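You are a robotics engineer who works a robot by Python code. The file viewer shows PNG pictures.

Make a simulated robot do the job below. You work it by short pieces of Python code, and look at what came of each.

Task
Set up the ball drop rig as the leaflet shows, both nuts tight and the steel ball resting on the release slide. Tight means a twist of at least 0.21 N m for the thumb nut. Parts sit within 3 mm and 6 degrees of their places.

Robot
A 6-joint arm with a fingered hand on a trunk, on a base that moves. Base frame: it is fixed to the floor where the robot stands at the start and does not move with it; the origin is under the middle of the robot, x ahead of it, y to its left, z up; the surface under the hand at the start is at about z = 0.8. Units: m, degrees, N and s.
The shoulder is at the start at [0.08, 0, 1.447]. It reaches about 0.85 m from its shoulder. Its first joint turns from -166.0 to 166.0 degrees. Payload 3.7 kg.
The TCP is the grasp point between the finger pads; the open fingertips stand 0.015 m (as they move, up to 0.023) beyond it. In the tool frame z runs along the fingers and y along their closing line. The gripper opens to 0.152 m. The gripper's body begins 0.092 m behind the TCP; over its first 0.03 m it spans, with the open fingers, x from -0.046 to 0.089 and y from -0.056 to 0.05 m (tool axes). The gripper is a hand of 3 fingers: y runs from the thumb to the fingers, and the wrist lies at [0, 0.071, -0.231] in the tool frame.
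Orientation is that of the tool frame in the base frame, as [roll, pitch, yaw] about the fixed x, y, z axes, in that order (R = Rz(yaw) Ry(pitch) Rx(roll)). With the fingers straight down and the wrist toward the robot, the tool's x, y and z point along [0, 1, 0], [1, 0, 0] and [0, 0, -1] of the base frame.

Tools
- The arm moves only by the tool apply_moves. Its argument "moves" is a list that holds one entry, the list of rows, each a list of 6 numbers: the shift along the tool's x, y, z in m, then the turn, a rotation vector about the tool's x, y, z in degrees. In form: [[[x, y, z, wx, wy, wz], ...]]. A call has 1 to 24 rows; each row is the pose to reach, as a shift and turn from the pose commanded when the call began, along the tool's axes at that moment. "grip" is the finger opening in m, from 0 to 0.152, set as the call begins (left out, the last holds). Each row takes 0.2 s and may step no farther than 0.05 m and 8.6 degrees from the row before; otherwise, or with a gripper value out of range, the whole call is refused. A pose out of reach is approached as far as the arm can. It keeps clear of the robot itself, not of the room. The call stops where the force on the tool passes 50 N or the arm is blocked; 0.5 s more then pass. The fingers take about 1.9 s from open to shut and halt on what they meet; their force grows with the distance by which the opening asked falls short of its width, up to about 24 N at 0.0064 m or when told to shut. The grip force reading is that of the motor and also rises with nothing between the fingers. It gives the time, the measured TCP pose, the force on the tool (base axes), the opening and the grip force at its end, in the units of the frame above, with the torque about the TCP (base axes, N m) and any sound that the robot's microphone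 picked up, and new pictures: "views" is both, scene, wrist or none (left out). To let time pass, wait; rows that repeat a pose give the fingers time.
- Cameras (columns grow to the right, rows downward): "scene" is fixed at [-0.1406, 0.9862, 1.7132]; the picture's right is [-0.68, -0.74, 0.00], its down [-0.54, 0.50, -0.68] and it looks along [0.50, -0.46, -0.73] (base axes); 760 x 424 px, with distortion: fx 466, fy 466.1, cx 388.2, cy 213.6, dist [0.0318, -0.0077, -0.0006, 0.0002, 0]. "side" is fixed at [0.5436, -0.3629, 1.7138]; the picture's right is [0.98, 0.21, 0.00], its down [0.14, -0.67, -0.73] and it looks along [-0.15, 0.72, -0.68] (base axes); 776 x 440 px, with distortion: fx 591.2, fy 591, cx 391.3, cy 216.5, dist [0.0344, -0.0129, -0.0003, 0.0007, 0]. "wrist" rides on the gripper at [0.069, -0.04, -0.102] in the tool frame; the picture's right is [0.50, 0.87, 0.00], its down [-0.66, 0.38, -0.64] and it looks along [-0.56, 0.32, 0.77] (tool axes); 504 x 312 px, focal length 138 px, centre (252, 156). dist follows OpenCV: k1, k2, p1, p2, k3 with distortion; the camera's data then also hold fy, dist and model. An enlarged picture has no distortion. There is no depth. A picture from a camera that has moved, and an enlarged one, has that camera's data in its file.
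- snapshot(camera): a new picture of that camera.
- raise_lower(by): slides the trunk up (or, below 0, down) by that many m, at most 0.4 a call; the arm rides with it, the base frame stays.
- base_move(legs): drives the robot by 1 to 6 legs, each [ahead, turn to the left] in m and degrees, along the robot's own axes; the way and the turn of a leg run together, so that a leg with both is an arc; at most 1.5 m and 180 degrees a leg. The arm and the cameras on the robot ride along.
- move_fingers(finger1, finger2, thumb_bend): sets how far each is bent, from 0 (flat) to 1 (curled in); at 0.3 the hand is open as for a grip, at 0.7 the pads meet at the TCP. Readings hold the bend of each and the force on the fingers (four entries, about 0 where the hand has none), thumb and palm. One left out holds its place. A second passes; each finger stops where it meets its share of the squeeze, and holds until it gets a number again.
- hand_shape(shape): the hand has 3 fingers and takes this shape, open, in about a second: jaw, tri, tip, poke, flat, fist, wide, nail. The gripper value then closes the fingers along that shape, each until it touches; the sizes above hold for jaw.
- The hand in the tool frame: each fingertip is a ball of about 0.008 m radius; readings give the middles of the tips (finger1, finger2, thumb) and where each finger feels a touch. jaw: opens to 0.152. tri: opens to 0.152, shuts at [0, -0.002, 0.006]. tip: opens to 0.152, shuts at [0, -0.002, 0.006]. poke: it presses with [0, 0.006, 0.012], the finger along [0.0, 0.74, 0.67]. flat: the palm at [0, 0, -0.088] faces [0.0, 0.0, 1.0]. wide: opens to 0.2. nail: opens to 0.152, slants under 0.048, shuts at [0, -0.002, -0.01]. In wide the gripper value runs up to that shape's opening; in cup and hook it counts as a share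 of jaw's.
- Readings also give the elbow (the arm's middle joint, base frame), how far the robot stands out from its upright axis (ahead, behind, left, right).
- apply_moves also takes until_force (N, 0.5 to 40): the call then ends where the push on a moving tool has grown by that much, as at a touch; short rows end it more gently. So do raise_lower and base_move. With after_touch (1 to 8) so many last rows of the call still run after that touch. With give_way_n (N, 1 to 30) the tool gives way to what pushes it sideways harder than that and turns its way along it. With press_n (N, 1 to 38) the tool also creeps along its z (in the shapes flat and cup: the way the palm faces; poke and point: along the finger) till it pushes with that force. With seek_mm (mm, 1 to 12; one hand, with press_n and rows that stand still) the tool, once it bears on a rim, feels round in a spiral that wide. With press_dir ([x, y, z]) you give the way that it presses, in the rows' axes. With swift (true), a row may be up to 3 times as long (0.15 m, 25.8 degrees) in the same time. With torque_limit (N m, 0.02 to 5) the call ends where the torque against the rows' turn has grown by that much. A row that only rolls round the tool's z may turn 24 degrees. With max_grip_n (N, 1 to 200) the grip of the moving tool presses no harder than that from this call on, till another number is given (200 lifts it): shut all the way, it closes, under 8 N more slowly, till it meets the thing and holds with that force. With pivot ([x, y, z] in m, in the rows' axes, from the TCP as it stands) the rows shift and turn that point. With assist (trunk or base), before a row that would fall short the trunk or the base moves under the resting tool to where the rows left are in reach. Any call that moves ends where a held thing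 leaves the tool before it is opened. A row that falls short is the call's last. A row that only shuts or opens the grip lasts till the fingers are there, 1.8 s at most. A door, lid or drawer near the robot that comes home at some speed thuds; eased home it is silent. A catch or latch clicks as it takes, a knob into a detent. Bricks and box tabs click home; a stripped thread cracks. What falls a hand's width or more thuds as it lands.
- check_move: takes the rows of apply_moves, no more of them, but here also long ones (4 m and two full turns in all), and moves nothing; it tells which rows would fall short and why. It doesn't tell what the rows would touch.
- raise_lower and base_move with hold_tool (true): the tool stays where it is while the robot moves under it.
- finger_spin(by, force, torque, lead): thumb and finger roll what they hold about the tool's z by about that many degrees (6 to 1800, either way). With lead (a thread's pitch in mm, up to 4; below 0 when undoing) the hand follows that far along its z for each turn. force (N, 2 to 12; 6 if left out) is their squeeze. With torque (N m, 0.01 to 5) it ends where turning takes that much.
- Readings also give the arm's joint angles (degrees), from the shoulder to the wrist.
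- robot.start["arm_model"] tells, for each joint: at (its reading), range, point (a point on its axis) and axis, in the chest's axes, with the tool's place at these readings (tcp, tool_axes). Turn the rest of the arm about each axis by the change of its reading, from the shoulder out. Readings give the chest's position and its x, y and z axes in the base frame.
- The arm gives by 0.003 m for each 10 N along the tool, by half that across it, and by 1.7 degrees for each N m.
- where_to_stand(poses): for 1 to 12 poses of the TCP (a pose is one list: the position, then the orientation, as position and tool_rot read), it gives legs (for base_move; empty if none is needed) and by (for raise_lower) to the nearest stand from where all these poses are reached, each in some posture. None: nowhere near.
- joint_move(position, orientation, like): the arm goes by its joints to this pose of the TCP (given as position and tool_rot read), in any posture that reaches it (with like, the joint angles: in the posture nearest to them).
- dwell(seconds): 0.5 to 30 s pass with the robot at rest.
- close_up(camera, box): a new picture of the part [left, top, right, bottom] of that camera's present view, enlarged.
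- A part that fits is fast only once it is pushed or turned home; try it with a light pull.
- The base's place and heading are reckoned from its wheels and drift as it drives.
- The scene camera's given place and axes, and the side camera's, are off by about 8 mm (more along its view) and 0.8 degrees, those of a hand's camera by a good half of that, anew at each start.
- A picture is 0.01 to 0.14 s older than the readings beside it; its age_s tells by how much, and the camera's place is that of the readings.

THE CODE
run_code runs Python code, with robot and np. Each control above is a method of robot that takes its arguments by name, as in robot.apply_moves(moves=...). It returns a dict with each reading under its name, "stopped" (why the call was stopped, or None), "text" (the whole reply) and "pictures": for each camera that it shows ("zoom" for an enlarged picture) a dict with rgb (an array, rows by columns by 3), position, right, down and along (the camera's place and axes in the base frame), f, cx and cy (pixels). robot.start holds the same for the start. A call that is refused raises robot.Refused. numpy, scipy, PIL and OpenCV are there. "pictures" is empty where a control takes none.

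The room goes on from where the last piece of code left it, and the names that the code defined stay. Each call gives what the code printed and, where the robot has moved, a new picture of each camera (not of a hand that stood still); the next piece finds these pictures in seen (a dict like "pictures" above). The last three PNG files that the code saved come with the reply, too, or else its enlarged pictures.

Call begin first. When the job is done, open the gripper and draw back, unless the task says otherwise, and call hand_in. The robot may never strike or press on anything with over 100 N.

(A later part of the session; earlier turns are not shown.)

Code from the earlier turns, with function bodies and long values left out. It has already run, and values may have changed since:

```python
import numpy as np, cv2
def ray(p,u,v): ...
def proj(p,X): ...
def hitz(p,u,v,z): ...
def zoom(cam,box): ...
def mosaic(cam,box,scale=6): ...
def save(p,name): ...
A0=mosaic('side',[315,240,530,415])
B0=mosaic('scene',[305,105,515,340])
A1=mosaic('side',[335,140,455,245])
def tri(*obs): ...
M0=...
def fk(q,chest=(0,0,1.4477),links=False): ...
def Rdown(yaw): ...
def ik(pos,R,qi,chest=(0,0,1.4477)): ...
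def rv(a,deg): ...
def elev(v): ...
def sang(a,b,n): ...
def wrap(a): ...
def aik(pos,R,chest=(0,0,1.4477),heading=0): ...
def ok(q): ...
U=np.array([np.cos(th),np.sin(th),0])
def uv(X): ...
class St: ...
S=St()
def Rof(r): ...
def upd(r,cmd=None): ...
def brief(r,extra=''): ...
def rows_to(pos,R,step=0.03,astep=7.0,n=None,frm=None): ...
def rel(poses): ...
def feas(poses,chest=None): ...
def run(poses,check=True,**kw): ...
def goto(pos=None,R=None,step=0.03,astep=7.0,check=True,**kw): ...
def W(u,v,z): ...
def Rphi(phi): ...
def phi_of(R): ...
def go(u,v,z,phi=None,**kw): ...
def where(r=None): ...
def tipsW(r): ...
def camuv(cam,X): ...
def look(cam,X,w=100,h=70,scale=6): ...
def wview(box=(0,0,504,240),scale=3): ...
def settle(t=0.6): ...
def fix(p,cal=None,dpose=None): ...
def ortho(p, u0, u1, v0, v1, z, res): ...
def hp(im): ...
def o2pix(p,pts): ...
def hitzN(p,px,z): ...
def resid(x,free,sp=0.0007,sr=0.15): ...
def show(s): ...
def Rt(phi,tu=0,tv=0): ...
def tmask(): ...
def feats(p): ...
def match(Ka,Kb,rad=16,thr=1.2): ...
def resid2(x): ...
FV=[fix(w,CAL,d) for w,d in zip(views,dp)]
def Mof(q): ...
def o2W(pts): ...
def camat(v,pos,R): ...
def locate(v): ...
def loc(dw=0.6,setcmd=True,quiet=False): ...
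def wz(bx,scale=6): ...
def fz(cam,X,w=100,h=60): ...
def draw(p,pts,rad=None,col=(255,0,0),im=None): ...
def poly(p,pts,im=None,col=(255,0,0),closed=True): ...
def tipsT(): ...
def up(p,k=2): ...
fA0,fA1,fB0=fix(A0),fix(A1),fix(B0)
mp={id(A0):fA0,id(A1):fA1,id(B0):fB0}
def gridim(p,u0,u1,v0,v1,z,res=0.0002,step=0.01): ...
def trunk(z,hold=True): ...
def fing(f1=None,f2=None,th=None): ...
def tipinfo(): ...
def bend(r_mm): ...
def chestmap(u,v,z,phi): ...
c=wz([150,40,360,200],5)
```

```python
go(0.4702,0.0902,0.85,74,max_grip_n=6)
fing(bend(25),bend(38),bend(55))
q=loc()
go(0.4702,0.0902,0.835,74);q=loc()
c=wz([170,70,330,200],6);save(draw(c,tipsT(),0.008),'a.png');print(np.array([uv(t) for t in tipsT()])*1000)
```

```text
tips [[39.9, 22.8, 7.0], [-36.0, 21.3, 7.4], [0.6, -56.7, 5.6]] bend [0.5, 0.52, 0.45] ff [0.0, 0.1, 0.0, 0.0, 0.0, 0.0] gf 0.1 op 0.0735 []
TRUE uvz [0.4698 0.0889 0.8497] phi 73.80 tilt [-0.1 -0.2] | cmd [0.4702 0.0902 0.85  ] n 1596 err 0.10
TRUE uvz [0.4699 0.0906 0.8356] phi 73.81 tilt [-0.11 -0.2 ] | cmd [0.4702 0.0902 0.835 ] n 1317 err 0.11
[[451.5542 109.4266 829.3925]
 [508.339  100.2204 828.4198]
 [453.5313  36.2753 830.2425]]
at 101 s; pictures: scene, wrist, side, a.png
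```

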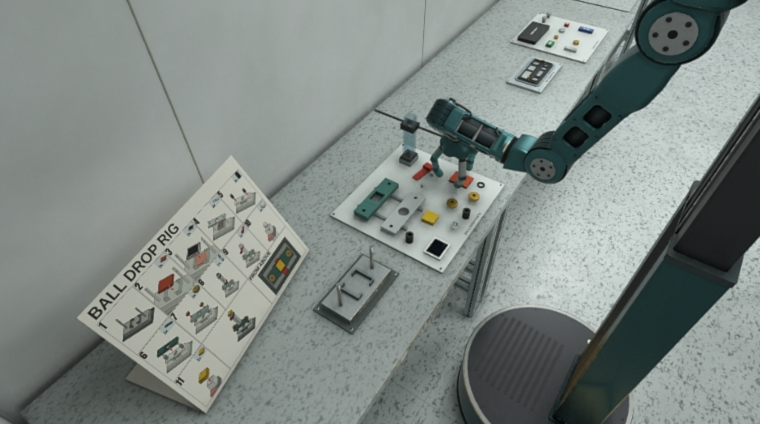

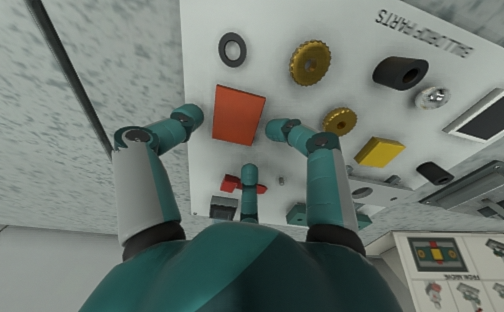

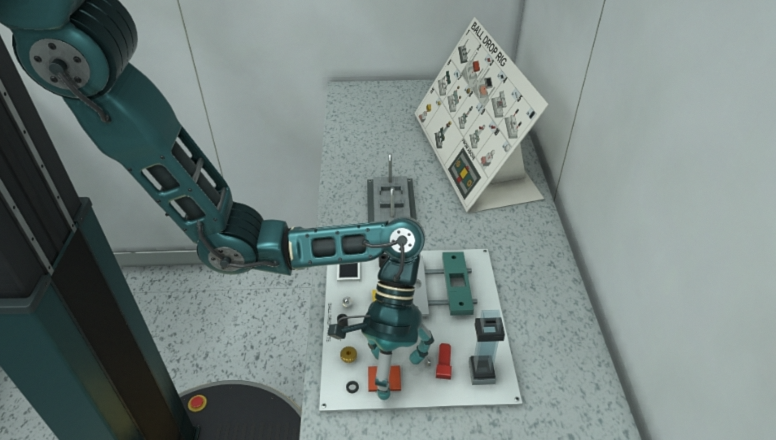

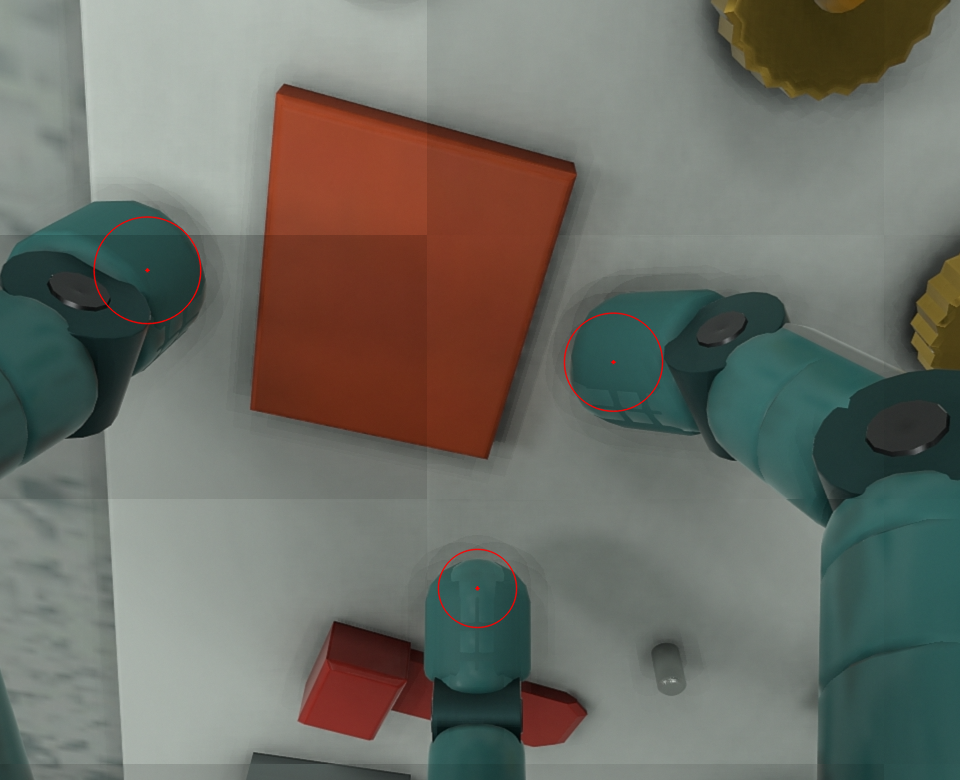

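```python
def dmove(du=0,dv=0,dz=0,dphi=0,step=0.03,**kw):
    return goto(S.cmd[0]+W(du,dv,dz),rv(np.array([0,0,1.]),dphi)@S.cmd[1],step=step,**kw)
go(0.4702,0.0902,0.828,74)
r=dmove(dz=-0.008,step=0.0005,until_force=1.5);where();tipinfo()
q=loc();where();tipinfo()
```

```text
t 103.8 uvz [0.4708 0.0899 0.8239] phi 74.30 tilt [0.05 0.19] F [ 0.  -0.2 -0.8] T [-0.02, 0.03, -0.01] op 0.0583 gf 0.1 stop stopped in row 11: the force on the tool changed by as much as was asked; the commanded pose now lies on the row's line, as far along as the tool got
  tips [[22.9, 13.0, 6.2], [-33.3, 19.0, 6.3], [0.6, -56.7, 5.6]] bend [0.61, 0.55, 0.45] ff [0.0, 0.0, 0.0, 0.0, 0.1, 0.0] gf 0.1 op 0.0583 []
TRUE uvz [0.4711 0.0909 0.8241] phi 74.24 tilt [-0.04  0.24] | cmd [0.4708 0.0899 0.8239] n 961 err 0.11
t 104.4 uvz [0.4709 0.0899 0.8241] phi 74.30 tilt [0.05 0.19] F [-0.4  0.1  0.2] T [-0.03, -0.02, -0.01] op 0.0583 gf 0.2 stop None
  tips [[22.9, 13.0, 6.2], [-33.1, 19.8, 6.9], [0.6, -56.7, 5.6]] bend [0.61, 0.54, 0.45] ff [0.0, 0.2, 0.1, 0.1, 0.0, 0.0] gf 0.2 op 0.0583 []
at 104 s; pictures: scene, wrist, side, 434_zoom.png, 435_zoom.png, 436_zoom.png
```

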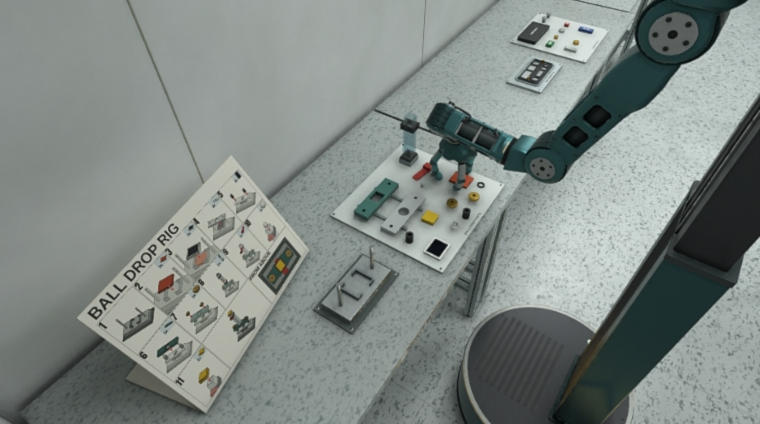

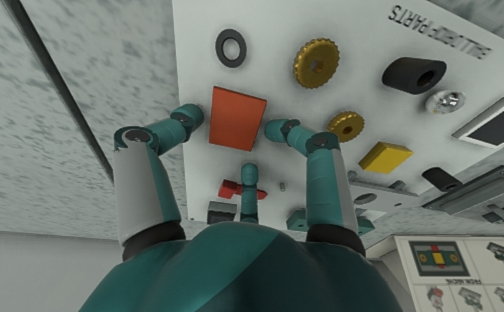

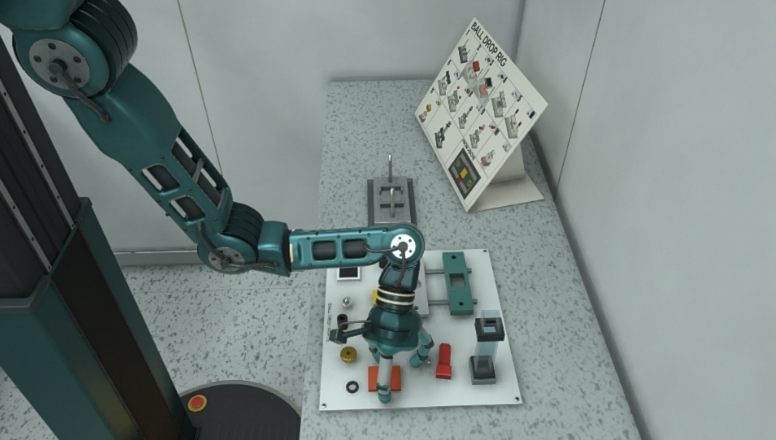

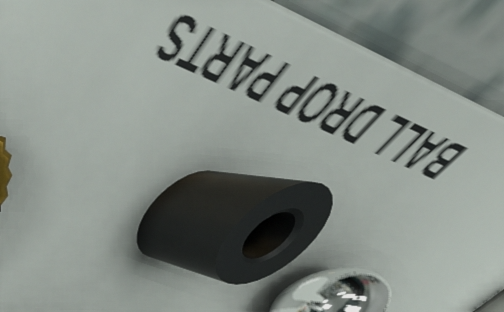

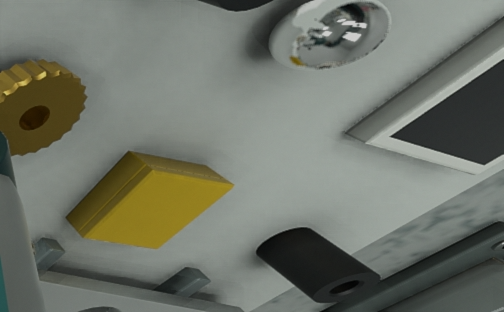

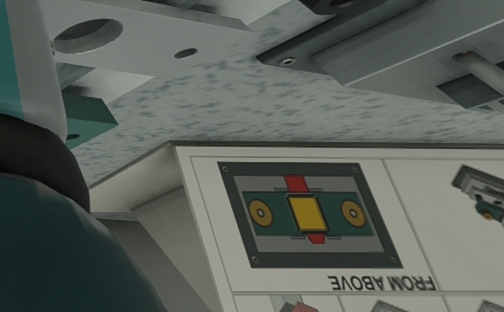

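```python
def F(t=0.8):
    r=settle(t);return uv(np.array(r.get('mean force',r['wrist_force'])))
for k in range(5):
    dmove(dz=-0.0005);f=F();print(round(S.cmd[0][2],4),S.last['position'][2],f.round(2),S.last['finger forces'])
    if f[2]>1.0: break
q=loc();tipinfo()
c=wz([170,70,330,200],5);save(draw(c,tipsT(),0.008),'a.png')
```

```text
0.8236 0.8239 [-0.09  0.03 -0.08] [0.0, 0.0, 0.0, 0.0, 0.0, 0.1]
0.8231 0.8236 [-0.25  0.55  2.08] [2.6, 1.3, 0.0, 0.1, 0.0, 0.0]
TRUE uvz [0.4703 0.0915 0.8238] phi 74.20 tilt [-0.1   0.35] | cmd [0.4711 0.0909 0.8231] n 974 err 0.11
  tips [[20.6, 11.3, 6.5], [-34.8, 20.2, 5.2], [0.6, -56.7, 5.6]] bend [0.62, 0.53, 0.45] ff [3.6, 0.6, 0.0, 0.0, 0.0, 0.0] gf 1.8 op 0.056 [('touch', [[0.0207, 0.0106, 0.0162], [-0.0362, 0.0174, 0.016], None])]
at 108 s; pictures: scene, wrist, side, a.png
```

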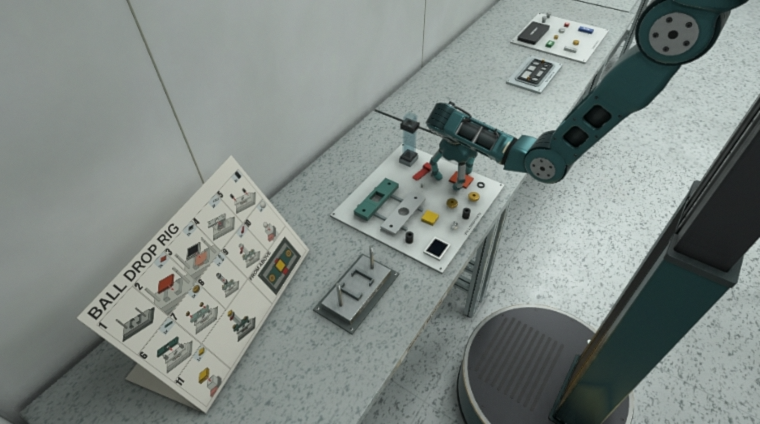

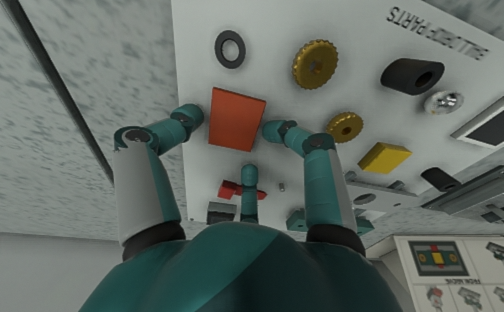

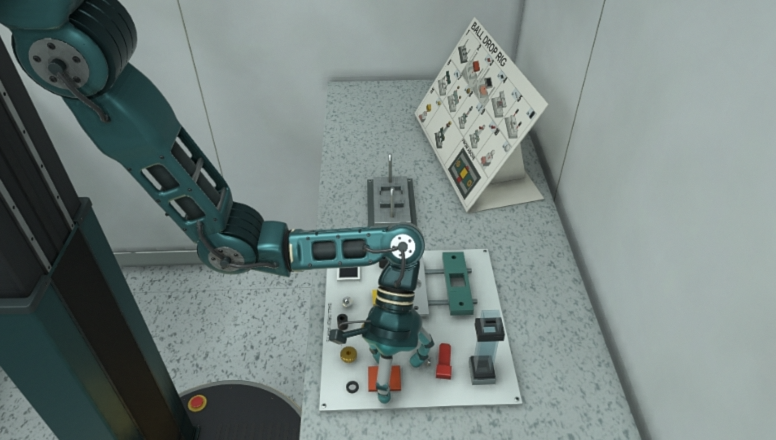

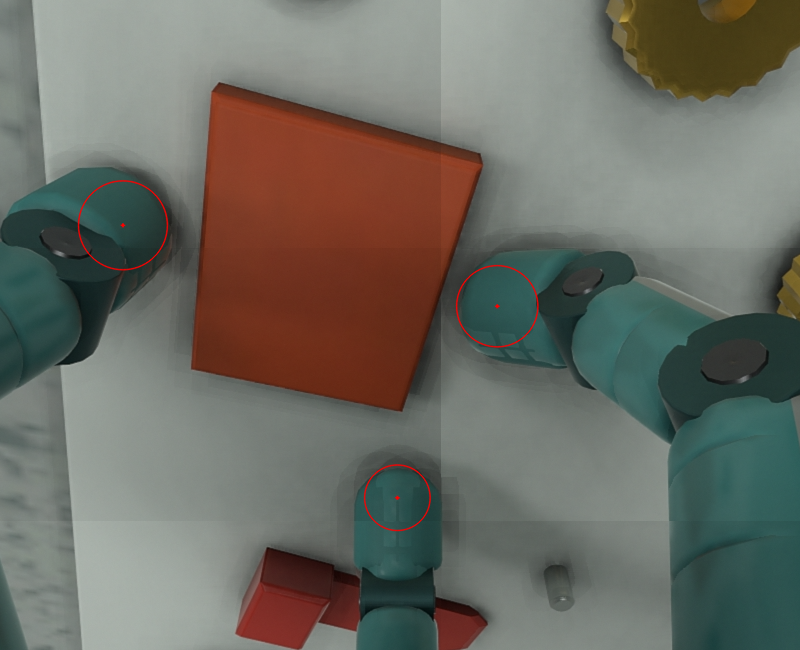

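```python
go(0.4702,0.0902,0.8247,74)
fing(bend(17),None,bend(45));settle(1.5);tipinfo()
q=loc();tipinfo();where()
c=wz([170,70,330,200],5);save(draw(c,tipsT(),0.008),'a.png')
```

```text
tips [[15.9, 8.4, 6.1], [-33.6, 19.9, 6.0], [0.3, -45.6, 5.7]] bend [0.65, 0.54, 0.5] ff [2.6, 0.0, 0.1, 0.1, 2.3, 0.0] gf 2.7 op 0.0427 [('touch', [[0.0137, 0.0031, 0.0088], None, [0.0014, -0.041, 0.0089]])]
  tips [[15.9, 8.4, 6.1], [-33.6, 19.9, 6.0], [0.3, -45.6, 5.7]] bend [0.65, 0.54, 0.5] ff [2.5, 0.0, 0.1, 0.0, 2.9, 0.0] gf 3.0 op 0.0427 [('touch', [[0.0136, 0.0029, 0.0091], None, [0.0002, -0.0412, 0.0092]])]
TRUE uvz [0.471  0.0909 0.8242] phi 74.26 tilt [-0.02  0.11] | cmd [0.4711 0.0899 0.8237] n 1020 err 0.12
  tips [[15.9, 8.4, 6.1], [-33.6, 19.9, 6.0], [0.3, -45.6, 5.7]] bend [0.65, 0.54, 0.5] ff [2.7, 0.1, 0.0, 0.0, 2.9, 0.1] gf 2.3 op 0.0427 [('touch', [[0.0132, 0.0027, 0.0088], None, [0.0004, -0.0411, 0.0094]])]
t 111.7 uvz [0.4714 0.0892 0.8243] phi 74.30 tilt [0.03 0.1 ] F [-0.   0.1  0.6] T [-0.03, -0.04, 0.0] op 0.0427 gf 2.3 stop None
at 112 s; pictures: scene, wrist, side, a.png
```

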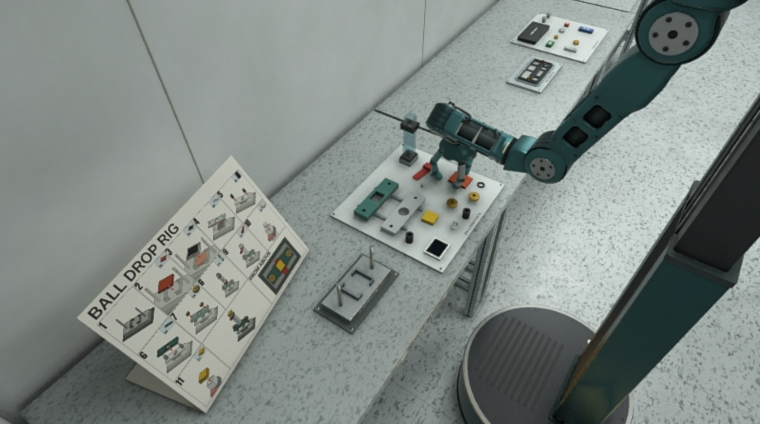

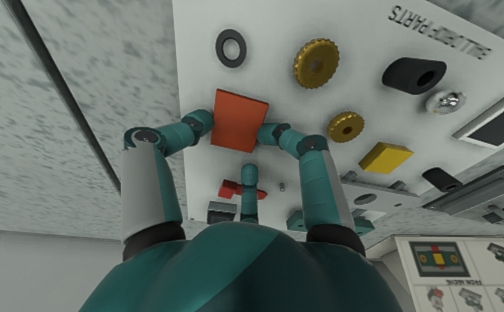

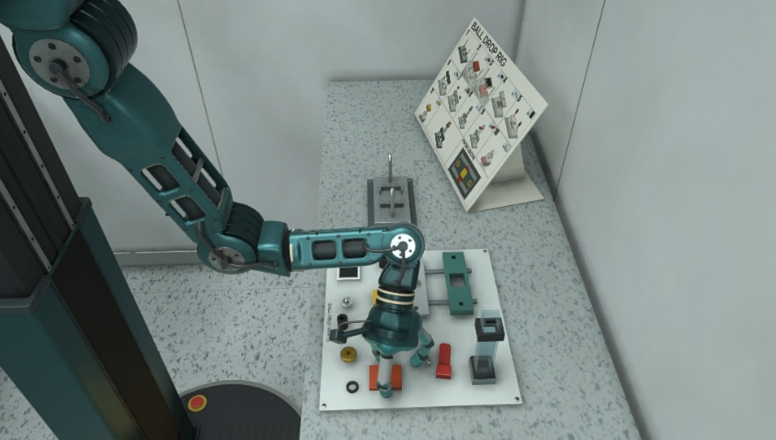

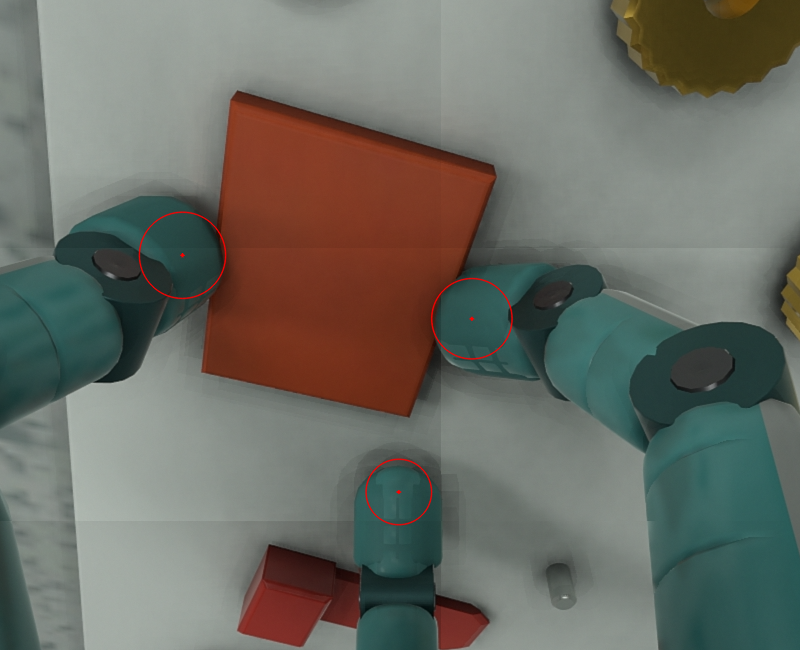

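```python
fing(0.67,None,0.53);settle(1.0);tipinfo()
dmove(dz=0.008,step=0.002);q=loc();tipinfo();where()
c=wz([170,70,330,200],5);save(draw(c,tipsT(),0.008),'a.png')
a=fz('scene',W(0.456,0.074,0.82),70,45);b=fz('side',W(0.456,0.074,0.82),70,45);save(np.hstack([up(a)['rgb'],up(b)['rgb']]),'b.png')
```

```text
tips [[17.1, 10.4, 8.0], [-33.6, 19.9, 6.0], [0.1, -42.9, 5.6]] bend [0.63, 0.54, 0.51] ff [3.9, 0.0, 0.0, 0.0, 5.3, 0.0] gf 4.1 op 0.0406 [('touch', [[0.015, 0.0044, 0.0108], None, [0.0008, -0.0393, 0.0107]])]
  tips [[17.1, 10.4, 8.0], [-33.6, 19.9, 6.0], [0.2, -42.3, 7.4]] bend [0.63, 0.54, 0.53] ff [3.4, 0.0, 0.0, 0.1, 6.5, 0.0] gf 4.6 op 0.0399 [('touch', [[0.0155, 0.0048, 0.0109], None, [0.0006, -0.038, 0.0113]])]
TRUE uvz [0.4708 0.0909 0.8312] phi 74.25 tilt [-0.03  0.13] | cmd [0.4713 0.0897 0.832 ] n 1072 err 0.12
  tips [[14.7, 8.4, 6.4], [-33.6, 19.9, 6.0], [-0.4, -36.9, 6.1]] bend [0.65, 0.54, 0.55] ff [0.2, 0.0, 0.1, 0.1, 0.5, 0.0] gf 0.2 op 0.033 [('touch', [None, None, [0.0049, -0.0396, 0.0145]])]
t 115.8 uvz [0.4713 0.0897 0.832 ] phi 74.30 tilt [-0.07  0.12] F [-0.3 -0.3  0.4] T [-0.01, 0.01, 0.02] op 0.033 gf 0.2 stop None
at 116 s; pictures: scene, wrist, side, a.png, b.png
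```

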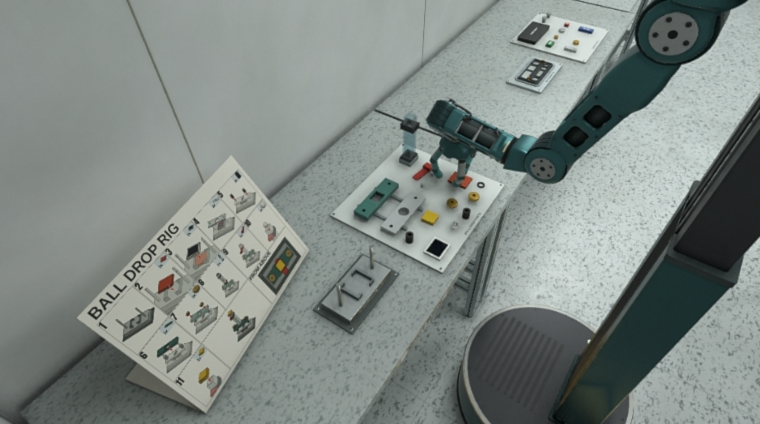

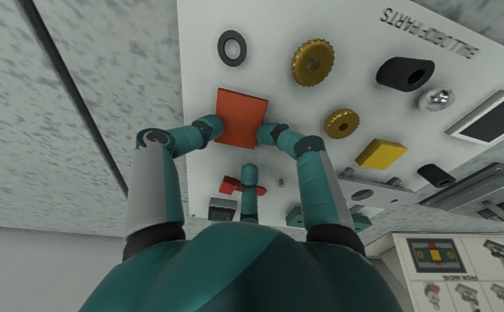

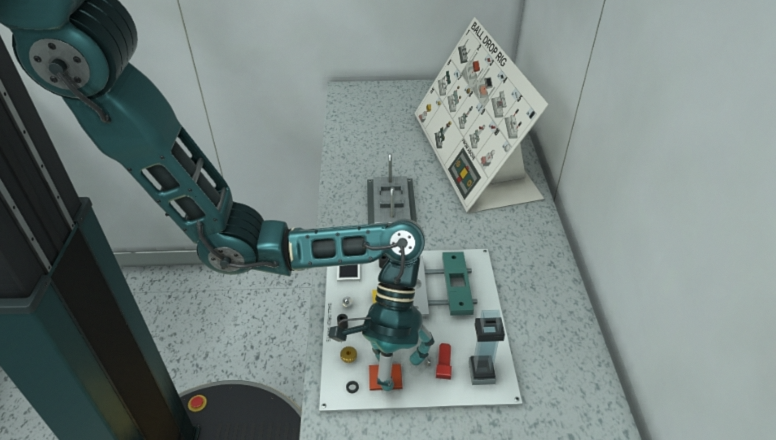

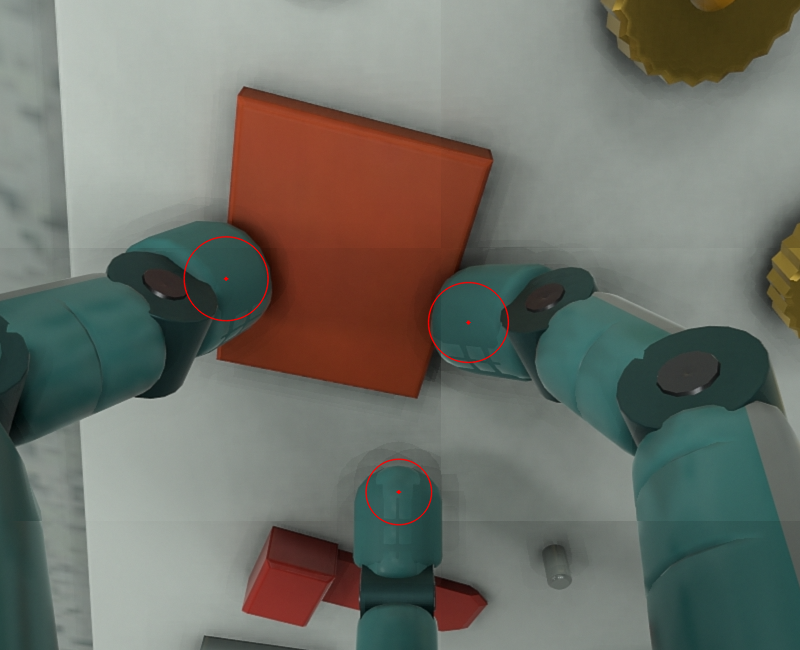

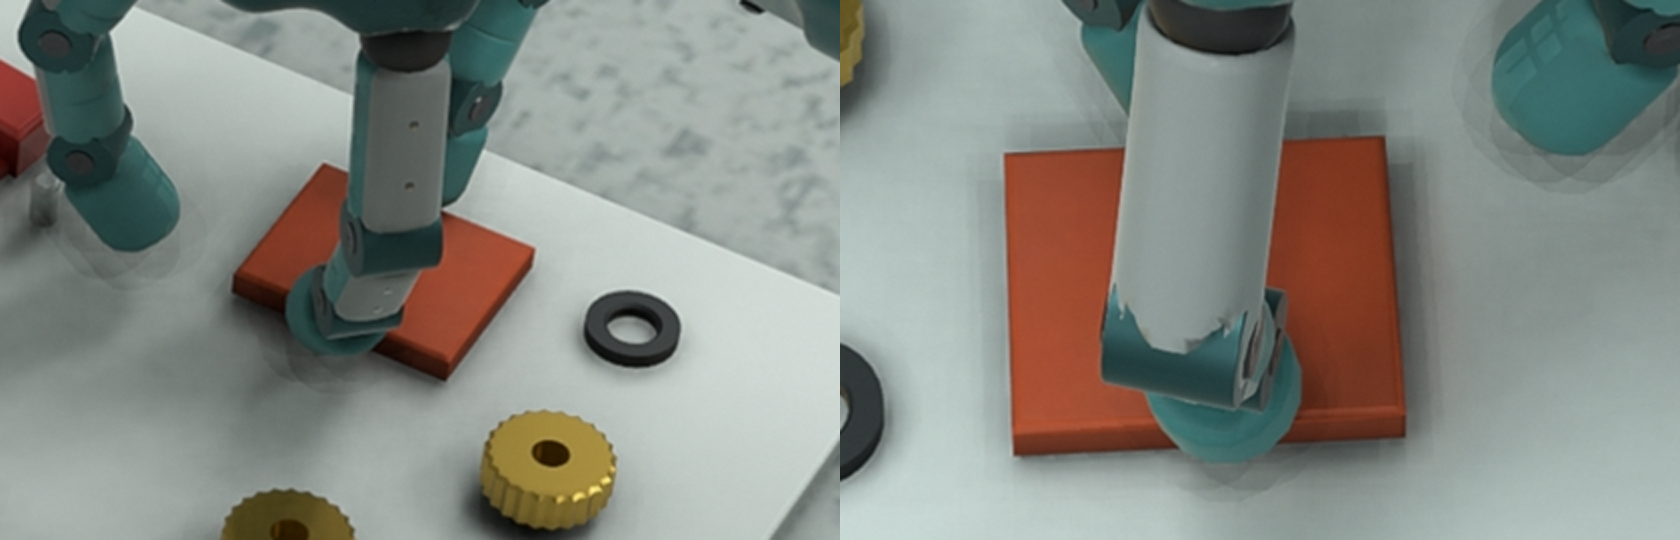

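```python
dmove(dz=0.03,step=0.01)
go(0.45,0.14,0.92,120,grip=0.06,max_grip_n=200)
Rv=rv(U,-45)@Rphi(120)
ps=rows_to(W(0.46,0.16,0.97),Rv);print(feas(ps))
Rv2=rv(U,-45)@Rphi(180)
print(feas(rows_to(W(0.46,0.16,0.97),Rv2)), uv(Rv2[:,2]))
for ph in (60,120,180,240):
    print(ph,aik(W(0.46,0.16,0.97),rv(U,-45)@Rphi(ph),np.array(S.last['chest position']),12.7)[:1])
```

```text
[]
[9, 10] [-0.     -0.7071 -0.7071]
60 [array([ -28.3626,   23.1889,    0.    ,   74.1975,  -85.3829, -136.1645,  -70.8819])]
120 [array([ -33.3141,   12.1479,    0.    ,   90.9696,  -84.3998, -104.2558, -122.4159])]
180 [array([ -30.0116,    5.0132,    0.    ,  110.0747,  -51.5613,  -87.2002, -179.725 ])]
240 [array([ -20.4842,   10.076 ,    0.    ,  113.4907,  -14.8504, -107.6835,  124.7381])]
at 119 s; pictures: scene, wrist, side
```

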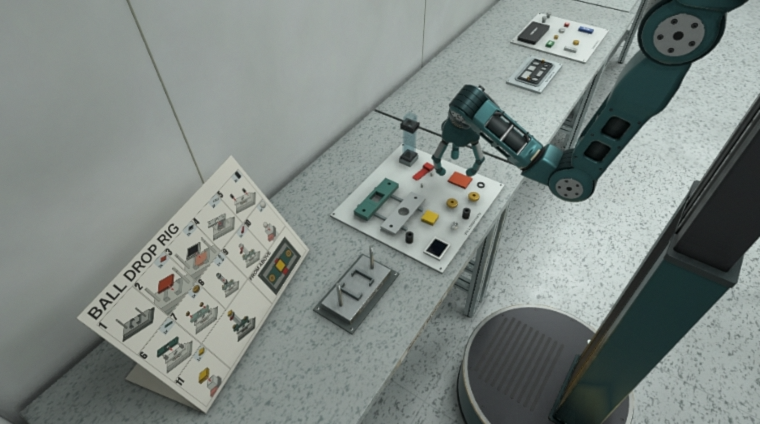

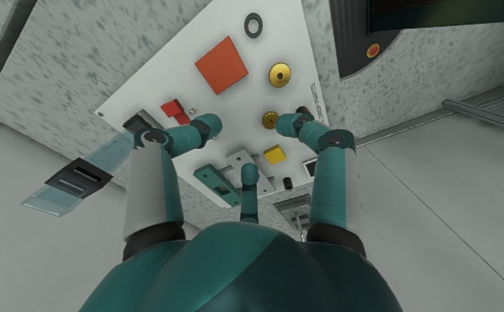

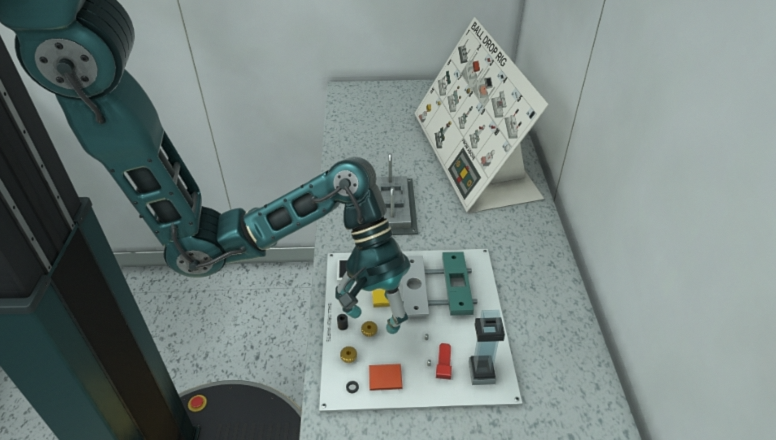

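```python
goto(W(0.46,0.16,1.0),rv(U,-47)@Rphi(120));q=loc()
def prof(label):
    settle(0.8);r=S.last;P,R=S.q['tcp'],S.q['R']
    v=fz('side',P-0.01*R[:,2],110,62)
    er=R@np.array([np.cos(np.pi/6),0.5,0]);ez=R[:,2]
    rs=np.arange(0.080,-0.005,-0.00015);zs=np.arange(-0.045,0.022,0.00015)
    X=P+zs[:,None,None]*ez+rs[None,:,None]*er
    m=proj(v,X).astype(np.float32);im=cv2.remap(v['rgb'],m[...,0],m[...,1],cv2.INTER_CUBIC)
    t=r['fingertips'][0];c=(int((0.08-np.hypot(t[0],t[1]))/0.00015),int((t[2]+0.045)/0.00015))
    cv2.circle(im,c,int(0.008/0.00015),(255,0,0),1);cv2.circle(im,c,2,(255,0,0),-1)
    cv2.putText(im,label+' r=%.1f z=%.1f'%(np.hypot(t[0],t[1])*1000,t[2]*1000),(5,20),0,0.6,(255,255,0),2);return im
ims=[]
for sh,gs in (('jaw',(0.1,0.055,0.02)),('nail',(0.06,0.052,0.044))):
    c=S.cmd;S.last=robot.hand_shape(shape=sh)
    for g in gs:
        goto(grip=g);ims.append(prof(sh+' %.3f'%g))
save(np.vstack([np.hstack(ims[:3]),np.hstack(ims[3:])]),'a.png')
```

```text
TRUE uvz [0.46   0.1583 1.0009] phi 130.48 tilt [  0.05 -41.8 ] | cmd [0.46 0.16 1.  ] n 849 err 0.10
at 137 s; pictures: scene, wrist, side, a.png
```

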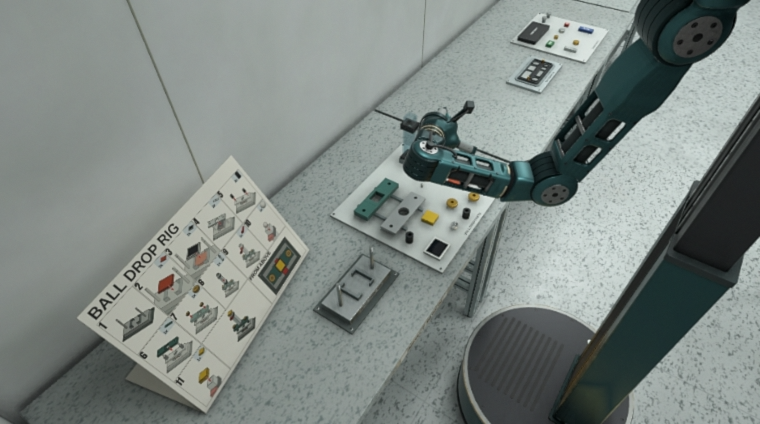

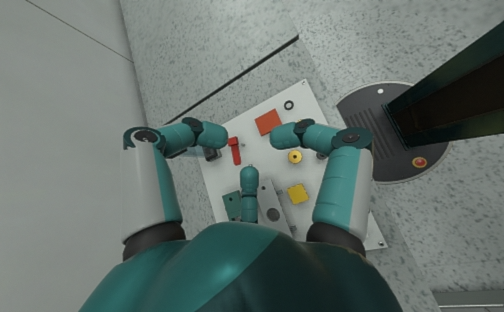

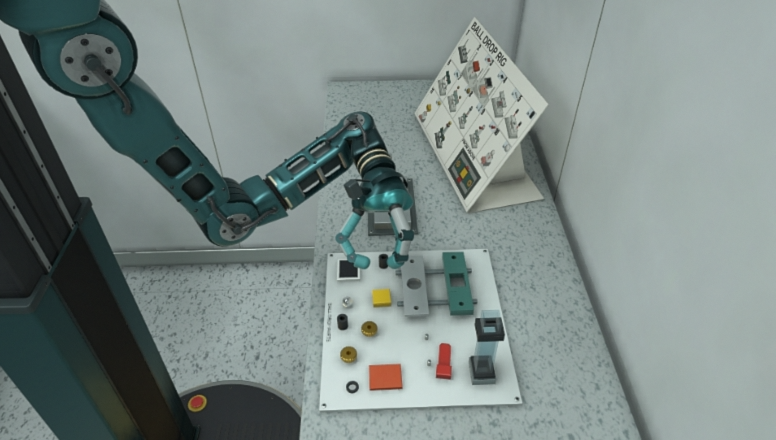

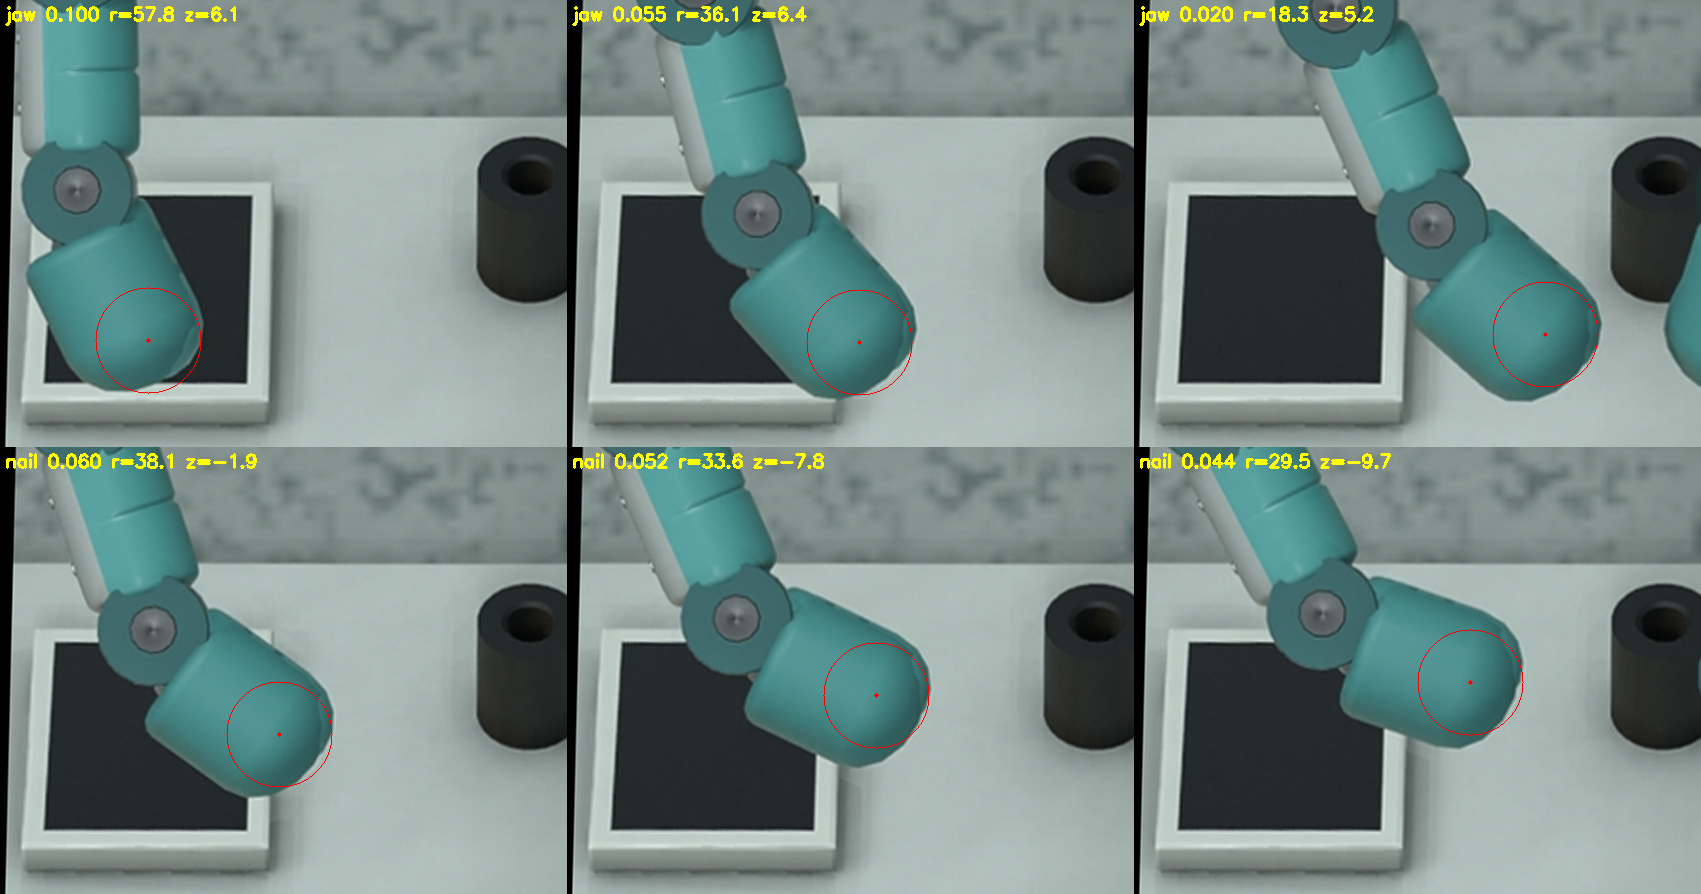

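```python
S.last=robot.hand_shape(shape='jaw')
go(0.45,0.14,0.93,120,grip=0.09);go(0.466,0.098,0.85,81.4)
fing(bend(14),bend(55),bend(58));q=loc();tipinfo()
c=wz([170,70,330,200],5)
save(gridim(c,0.42,0.495,0.035,0.115,0.8162,0.0001),'a.png')
```

```text
tips [[15.3, 8.8, 6.9], [-48.6, 27.8, 4.9], [0.1, -59.9, 7.4]] bend [0.65, 0.45, 0.44] ff [0.0, 0.1, 0.0, 0.0, 0.0, 0.0] gf 0.0 op 0.0546 []
TRUE uvz [0.4669 0.0989 0.8481] phi 81.14 tilt [ 0.07 -0.07] | cmd [0.466 0.098 0.85 ] n 1475 err 0.12
  tips [[12.0, 7.3, 6.0], [-48.6, 27.8, 4.9], [0.1, -59.9, 7.4]] bend [0.67, 0.45, 0.44] ff [0.0, 0.0, 0.0, 0.0, 0.0, 0.1] gf 0.0 op 0.0523 []
at 144 s; pictures: scene, wrist, side, a.png
```

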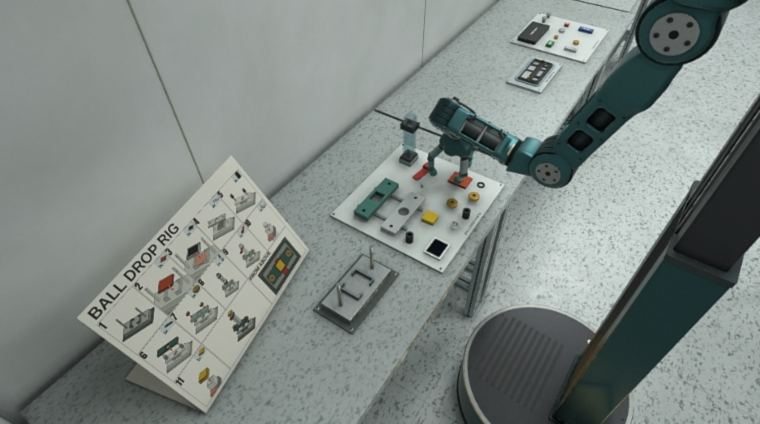

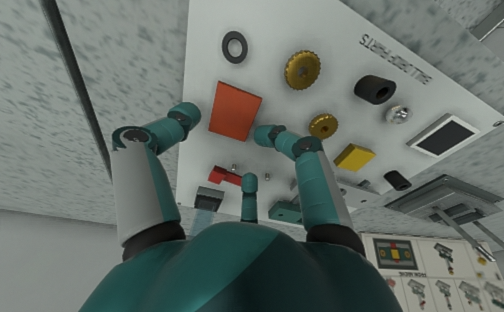

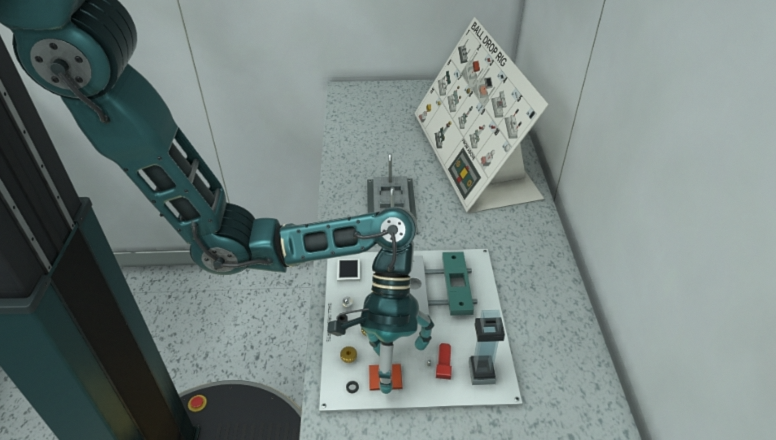

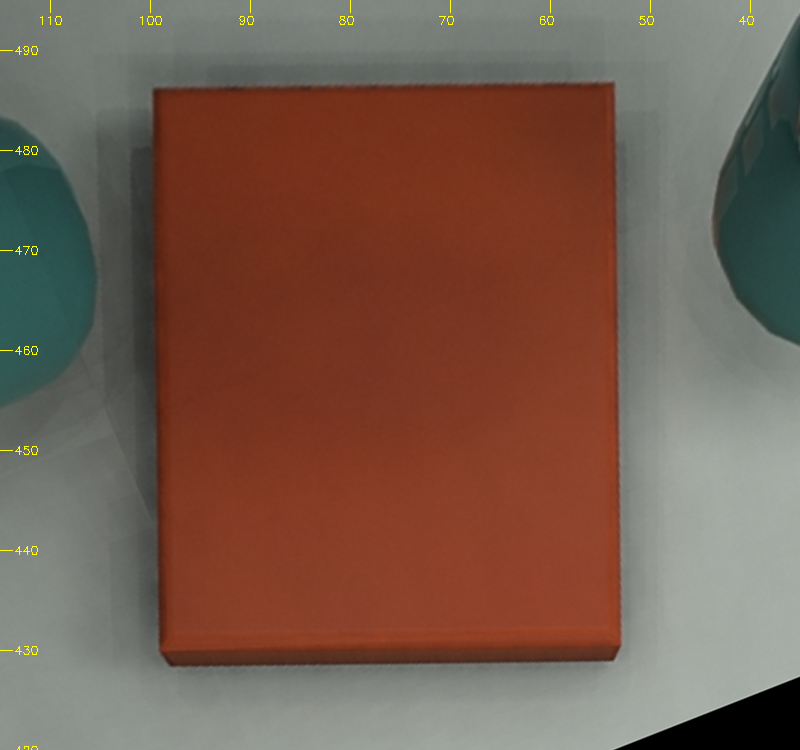

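```python
goto(W(0.4661,0.0996,0.828),rv(U,0.8)@Rphi(82),max_grip_n=6);q=loc()
goto(W(0.4661,0.0996,0.8255),rv(U,0.8)@Rphi(82))
for k in range(8):
    dmove(dz=-0.0005);f=F();print(round(S.cmd[0][2],4),f.round(2),S.last['finger forces'])
    if f[2]>1.5: break
q=loc(setcmd=False);tipinfo()
c=wz([170,70,330,200],5);save(draw(c,tipsT(),0.008),'a.png')
```

```text
TRUE uvz [0.4659 0.1002 0.828 ] phi 82.15 tilt [0.21 0.63] | cmd [0.4661 0.0996 0.828 ] n 932 err 0.12
0.825 [-0.08  0.17 -0.2 ] [0.0, 0.0, 0.0, 0.0, 0.1, 0.0]
0.8245 [ 0.35  0.33 -0.19] [0.0, 0.0, 0.0, 0.0, 0.1, 0.0]
0.824 [-0.15  0.08 -0.12] [0.1, 0.0, 0.1, 0.1, 0.0, 0.0]
0.8235 [ 0.08 -0.24  0.08] [0.1, 0.1, 0.1, 0.0, 0.0, 0.0]
0.823 [ 0.01 -0.01  0.11] [0.0, 0.0, 0.1, 0.1, 0.0, 0.0]
0.8225 [ 0.21 -0.43 -0.3 ] [0.0, 0.0, 0.0, 0.1, 0.1, 0.0]
0.822 [ 0.15 -0.05  1.51] [0.3, 0.1, 0.1, 0.0, 0.0, 0.0]
TRUE uvz [0.4653 0.0991 0.8237] phi 82.15 tilt [-0.08  1.06] | cmd [0.4661 0.0996 0.822 ] n 944 err 0.11
  tips [[12.0, 7.3, 6.0], [-48.0, 28.0, 5.3], [-1.1, -59.4, 6.1]] bend [0.67, 0.45, 0.44] ff [0.9, 0.0, 0.0, 0.0, 0.0, 0.1] gf 0.6 op 0.0529 [('touch', [[0.0127, 0.0017, 0.0163], None, None])]
at 154 s; pictures: scene, wrist, side, a.png
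```

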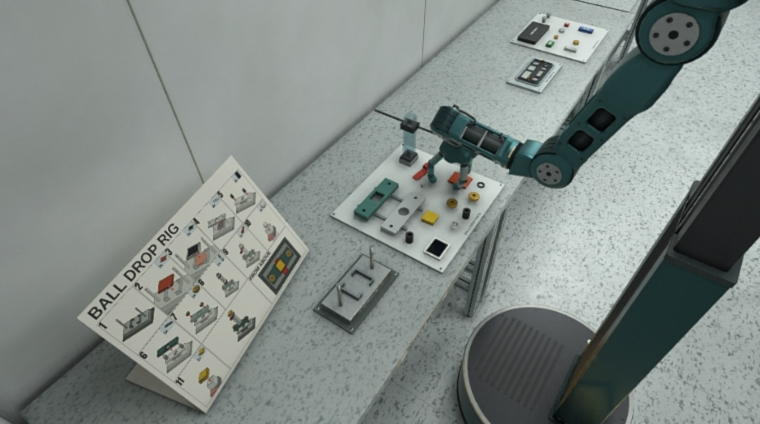

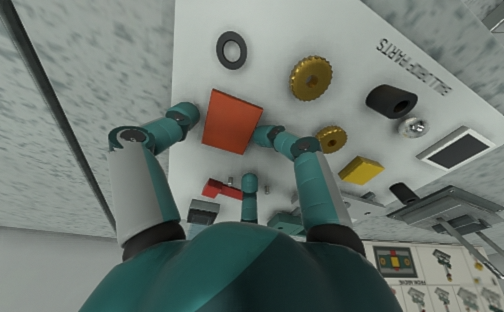

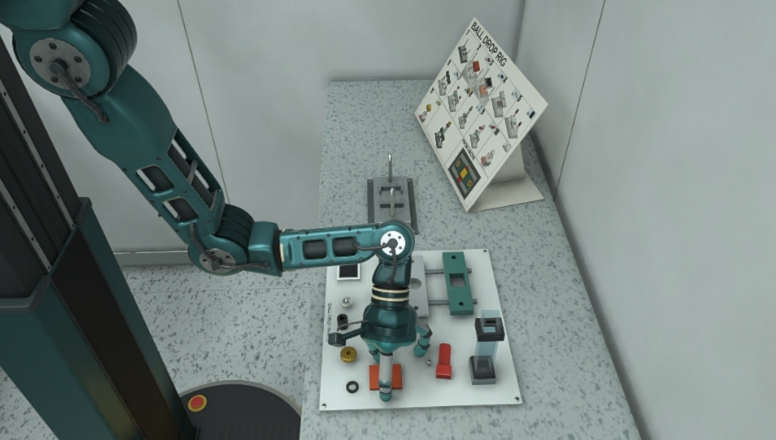

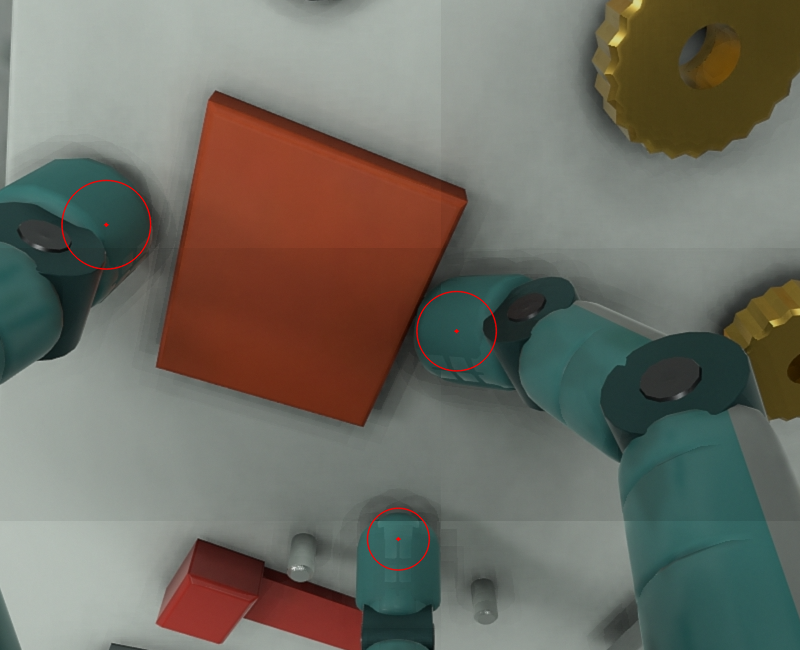

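```python
fing(bend(11),None,bend(48));settle(1.5);tipinfo();print(F())
q=loc(setcmd=False);tipinfo()
c=wz([170,70,330,200],5);save(draw(c,tipsT(),0.008),'a.png')
```

```text
tips [[11.8, 7.0, 7.0], [-48.0, 28.0, 5.3], [0.3, -50.6, 6.2]] bend [0.67, 0.45, 0.48] ff [5.2, 0.0, 0.0, 0.0, 5.6, 0.0] gf 5.8 op 0.0422 [('touch', [[0.0112, 0.0008, 0.01], None, [0.0019, -0.0444, 0.0094]])]
  tips [[11.8, 7.0, 7.0], [-48.0, 28.0, 5.3], [-0.1, -49.3, 5.8]] bend [0.67, 0.45, 0.48] ff [5.4, 0.1, 0.0, 0.0, 6.2, 0.0] gf 6.2 op 0.0421 [('touch', [[0.0113, 0.0011, 0.0097], None, [0.0014, -0.0442, 0.009]])]
[ 0.0276 -1.3899  2.45  ]
TRUE uvz [0.4655 0.0985 0.8239] phi 82.15 tilt [-0.09  0.98] | cmd [0.4661 0.0996 0.822 ] n 929 err 0.12
  tips [[11.8, 7.0, 7.0], [-48.0, 28.0, 5.3], [-0.1, -49.3, 5.8]] bend [0.67, 0.45, 0.48] ff [5.3, 0.0, 0.1, 0.1, 6.2, 0.0] gf 5.9 op 0.0421 [('touch', [[0.0103, 0.0008, 0.0098], None, [0.0008, -0.0443, 0.0091]])]
at 158 s; pictures: scene, wrist, side, a.png
```

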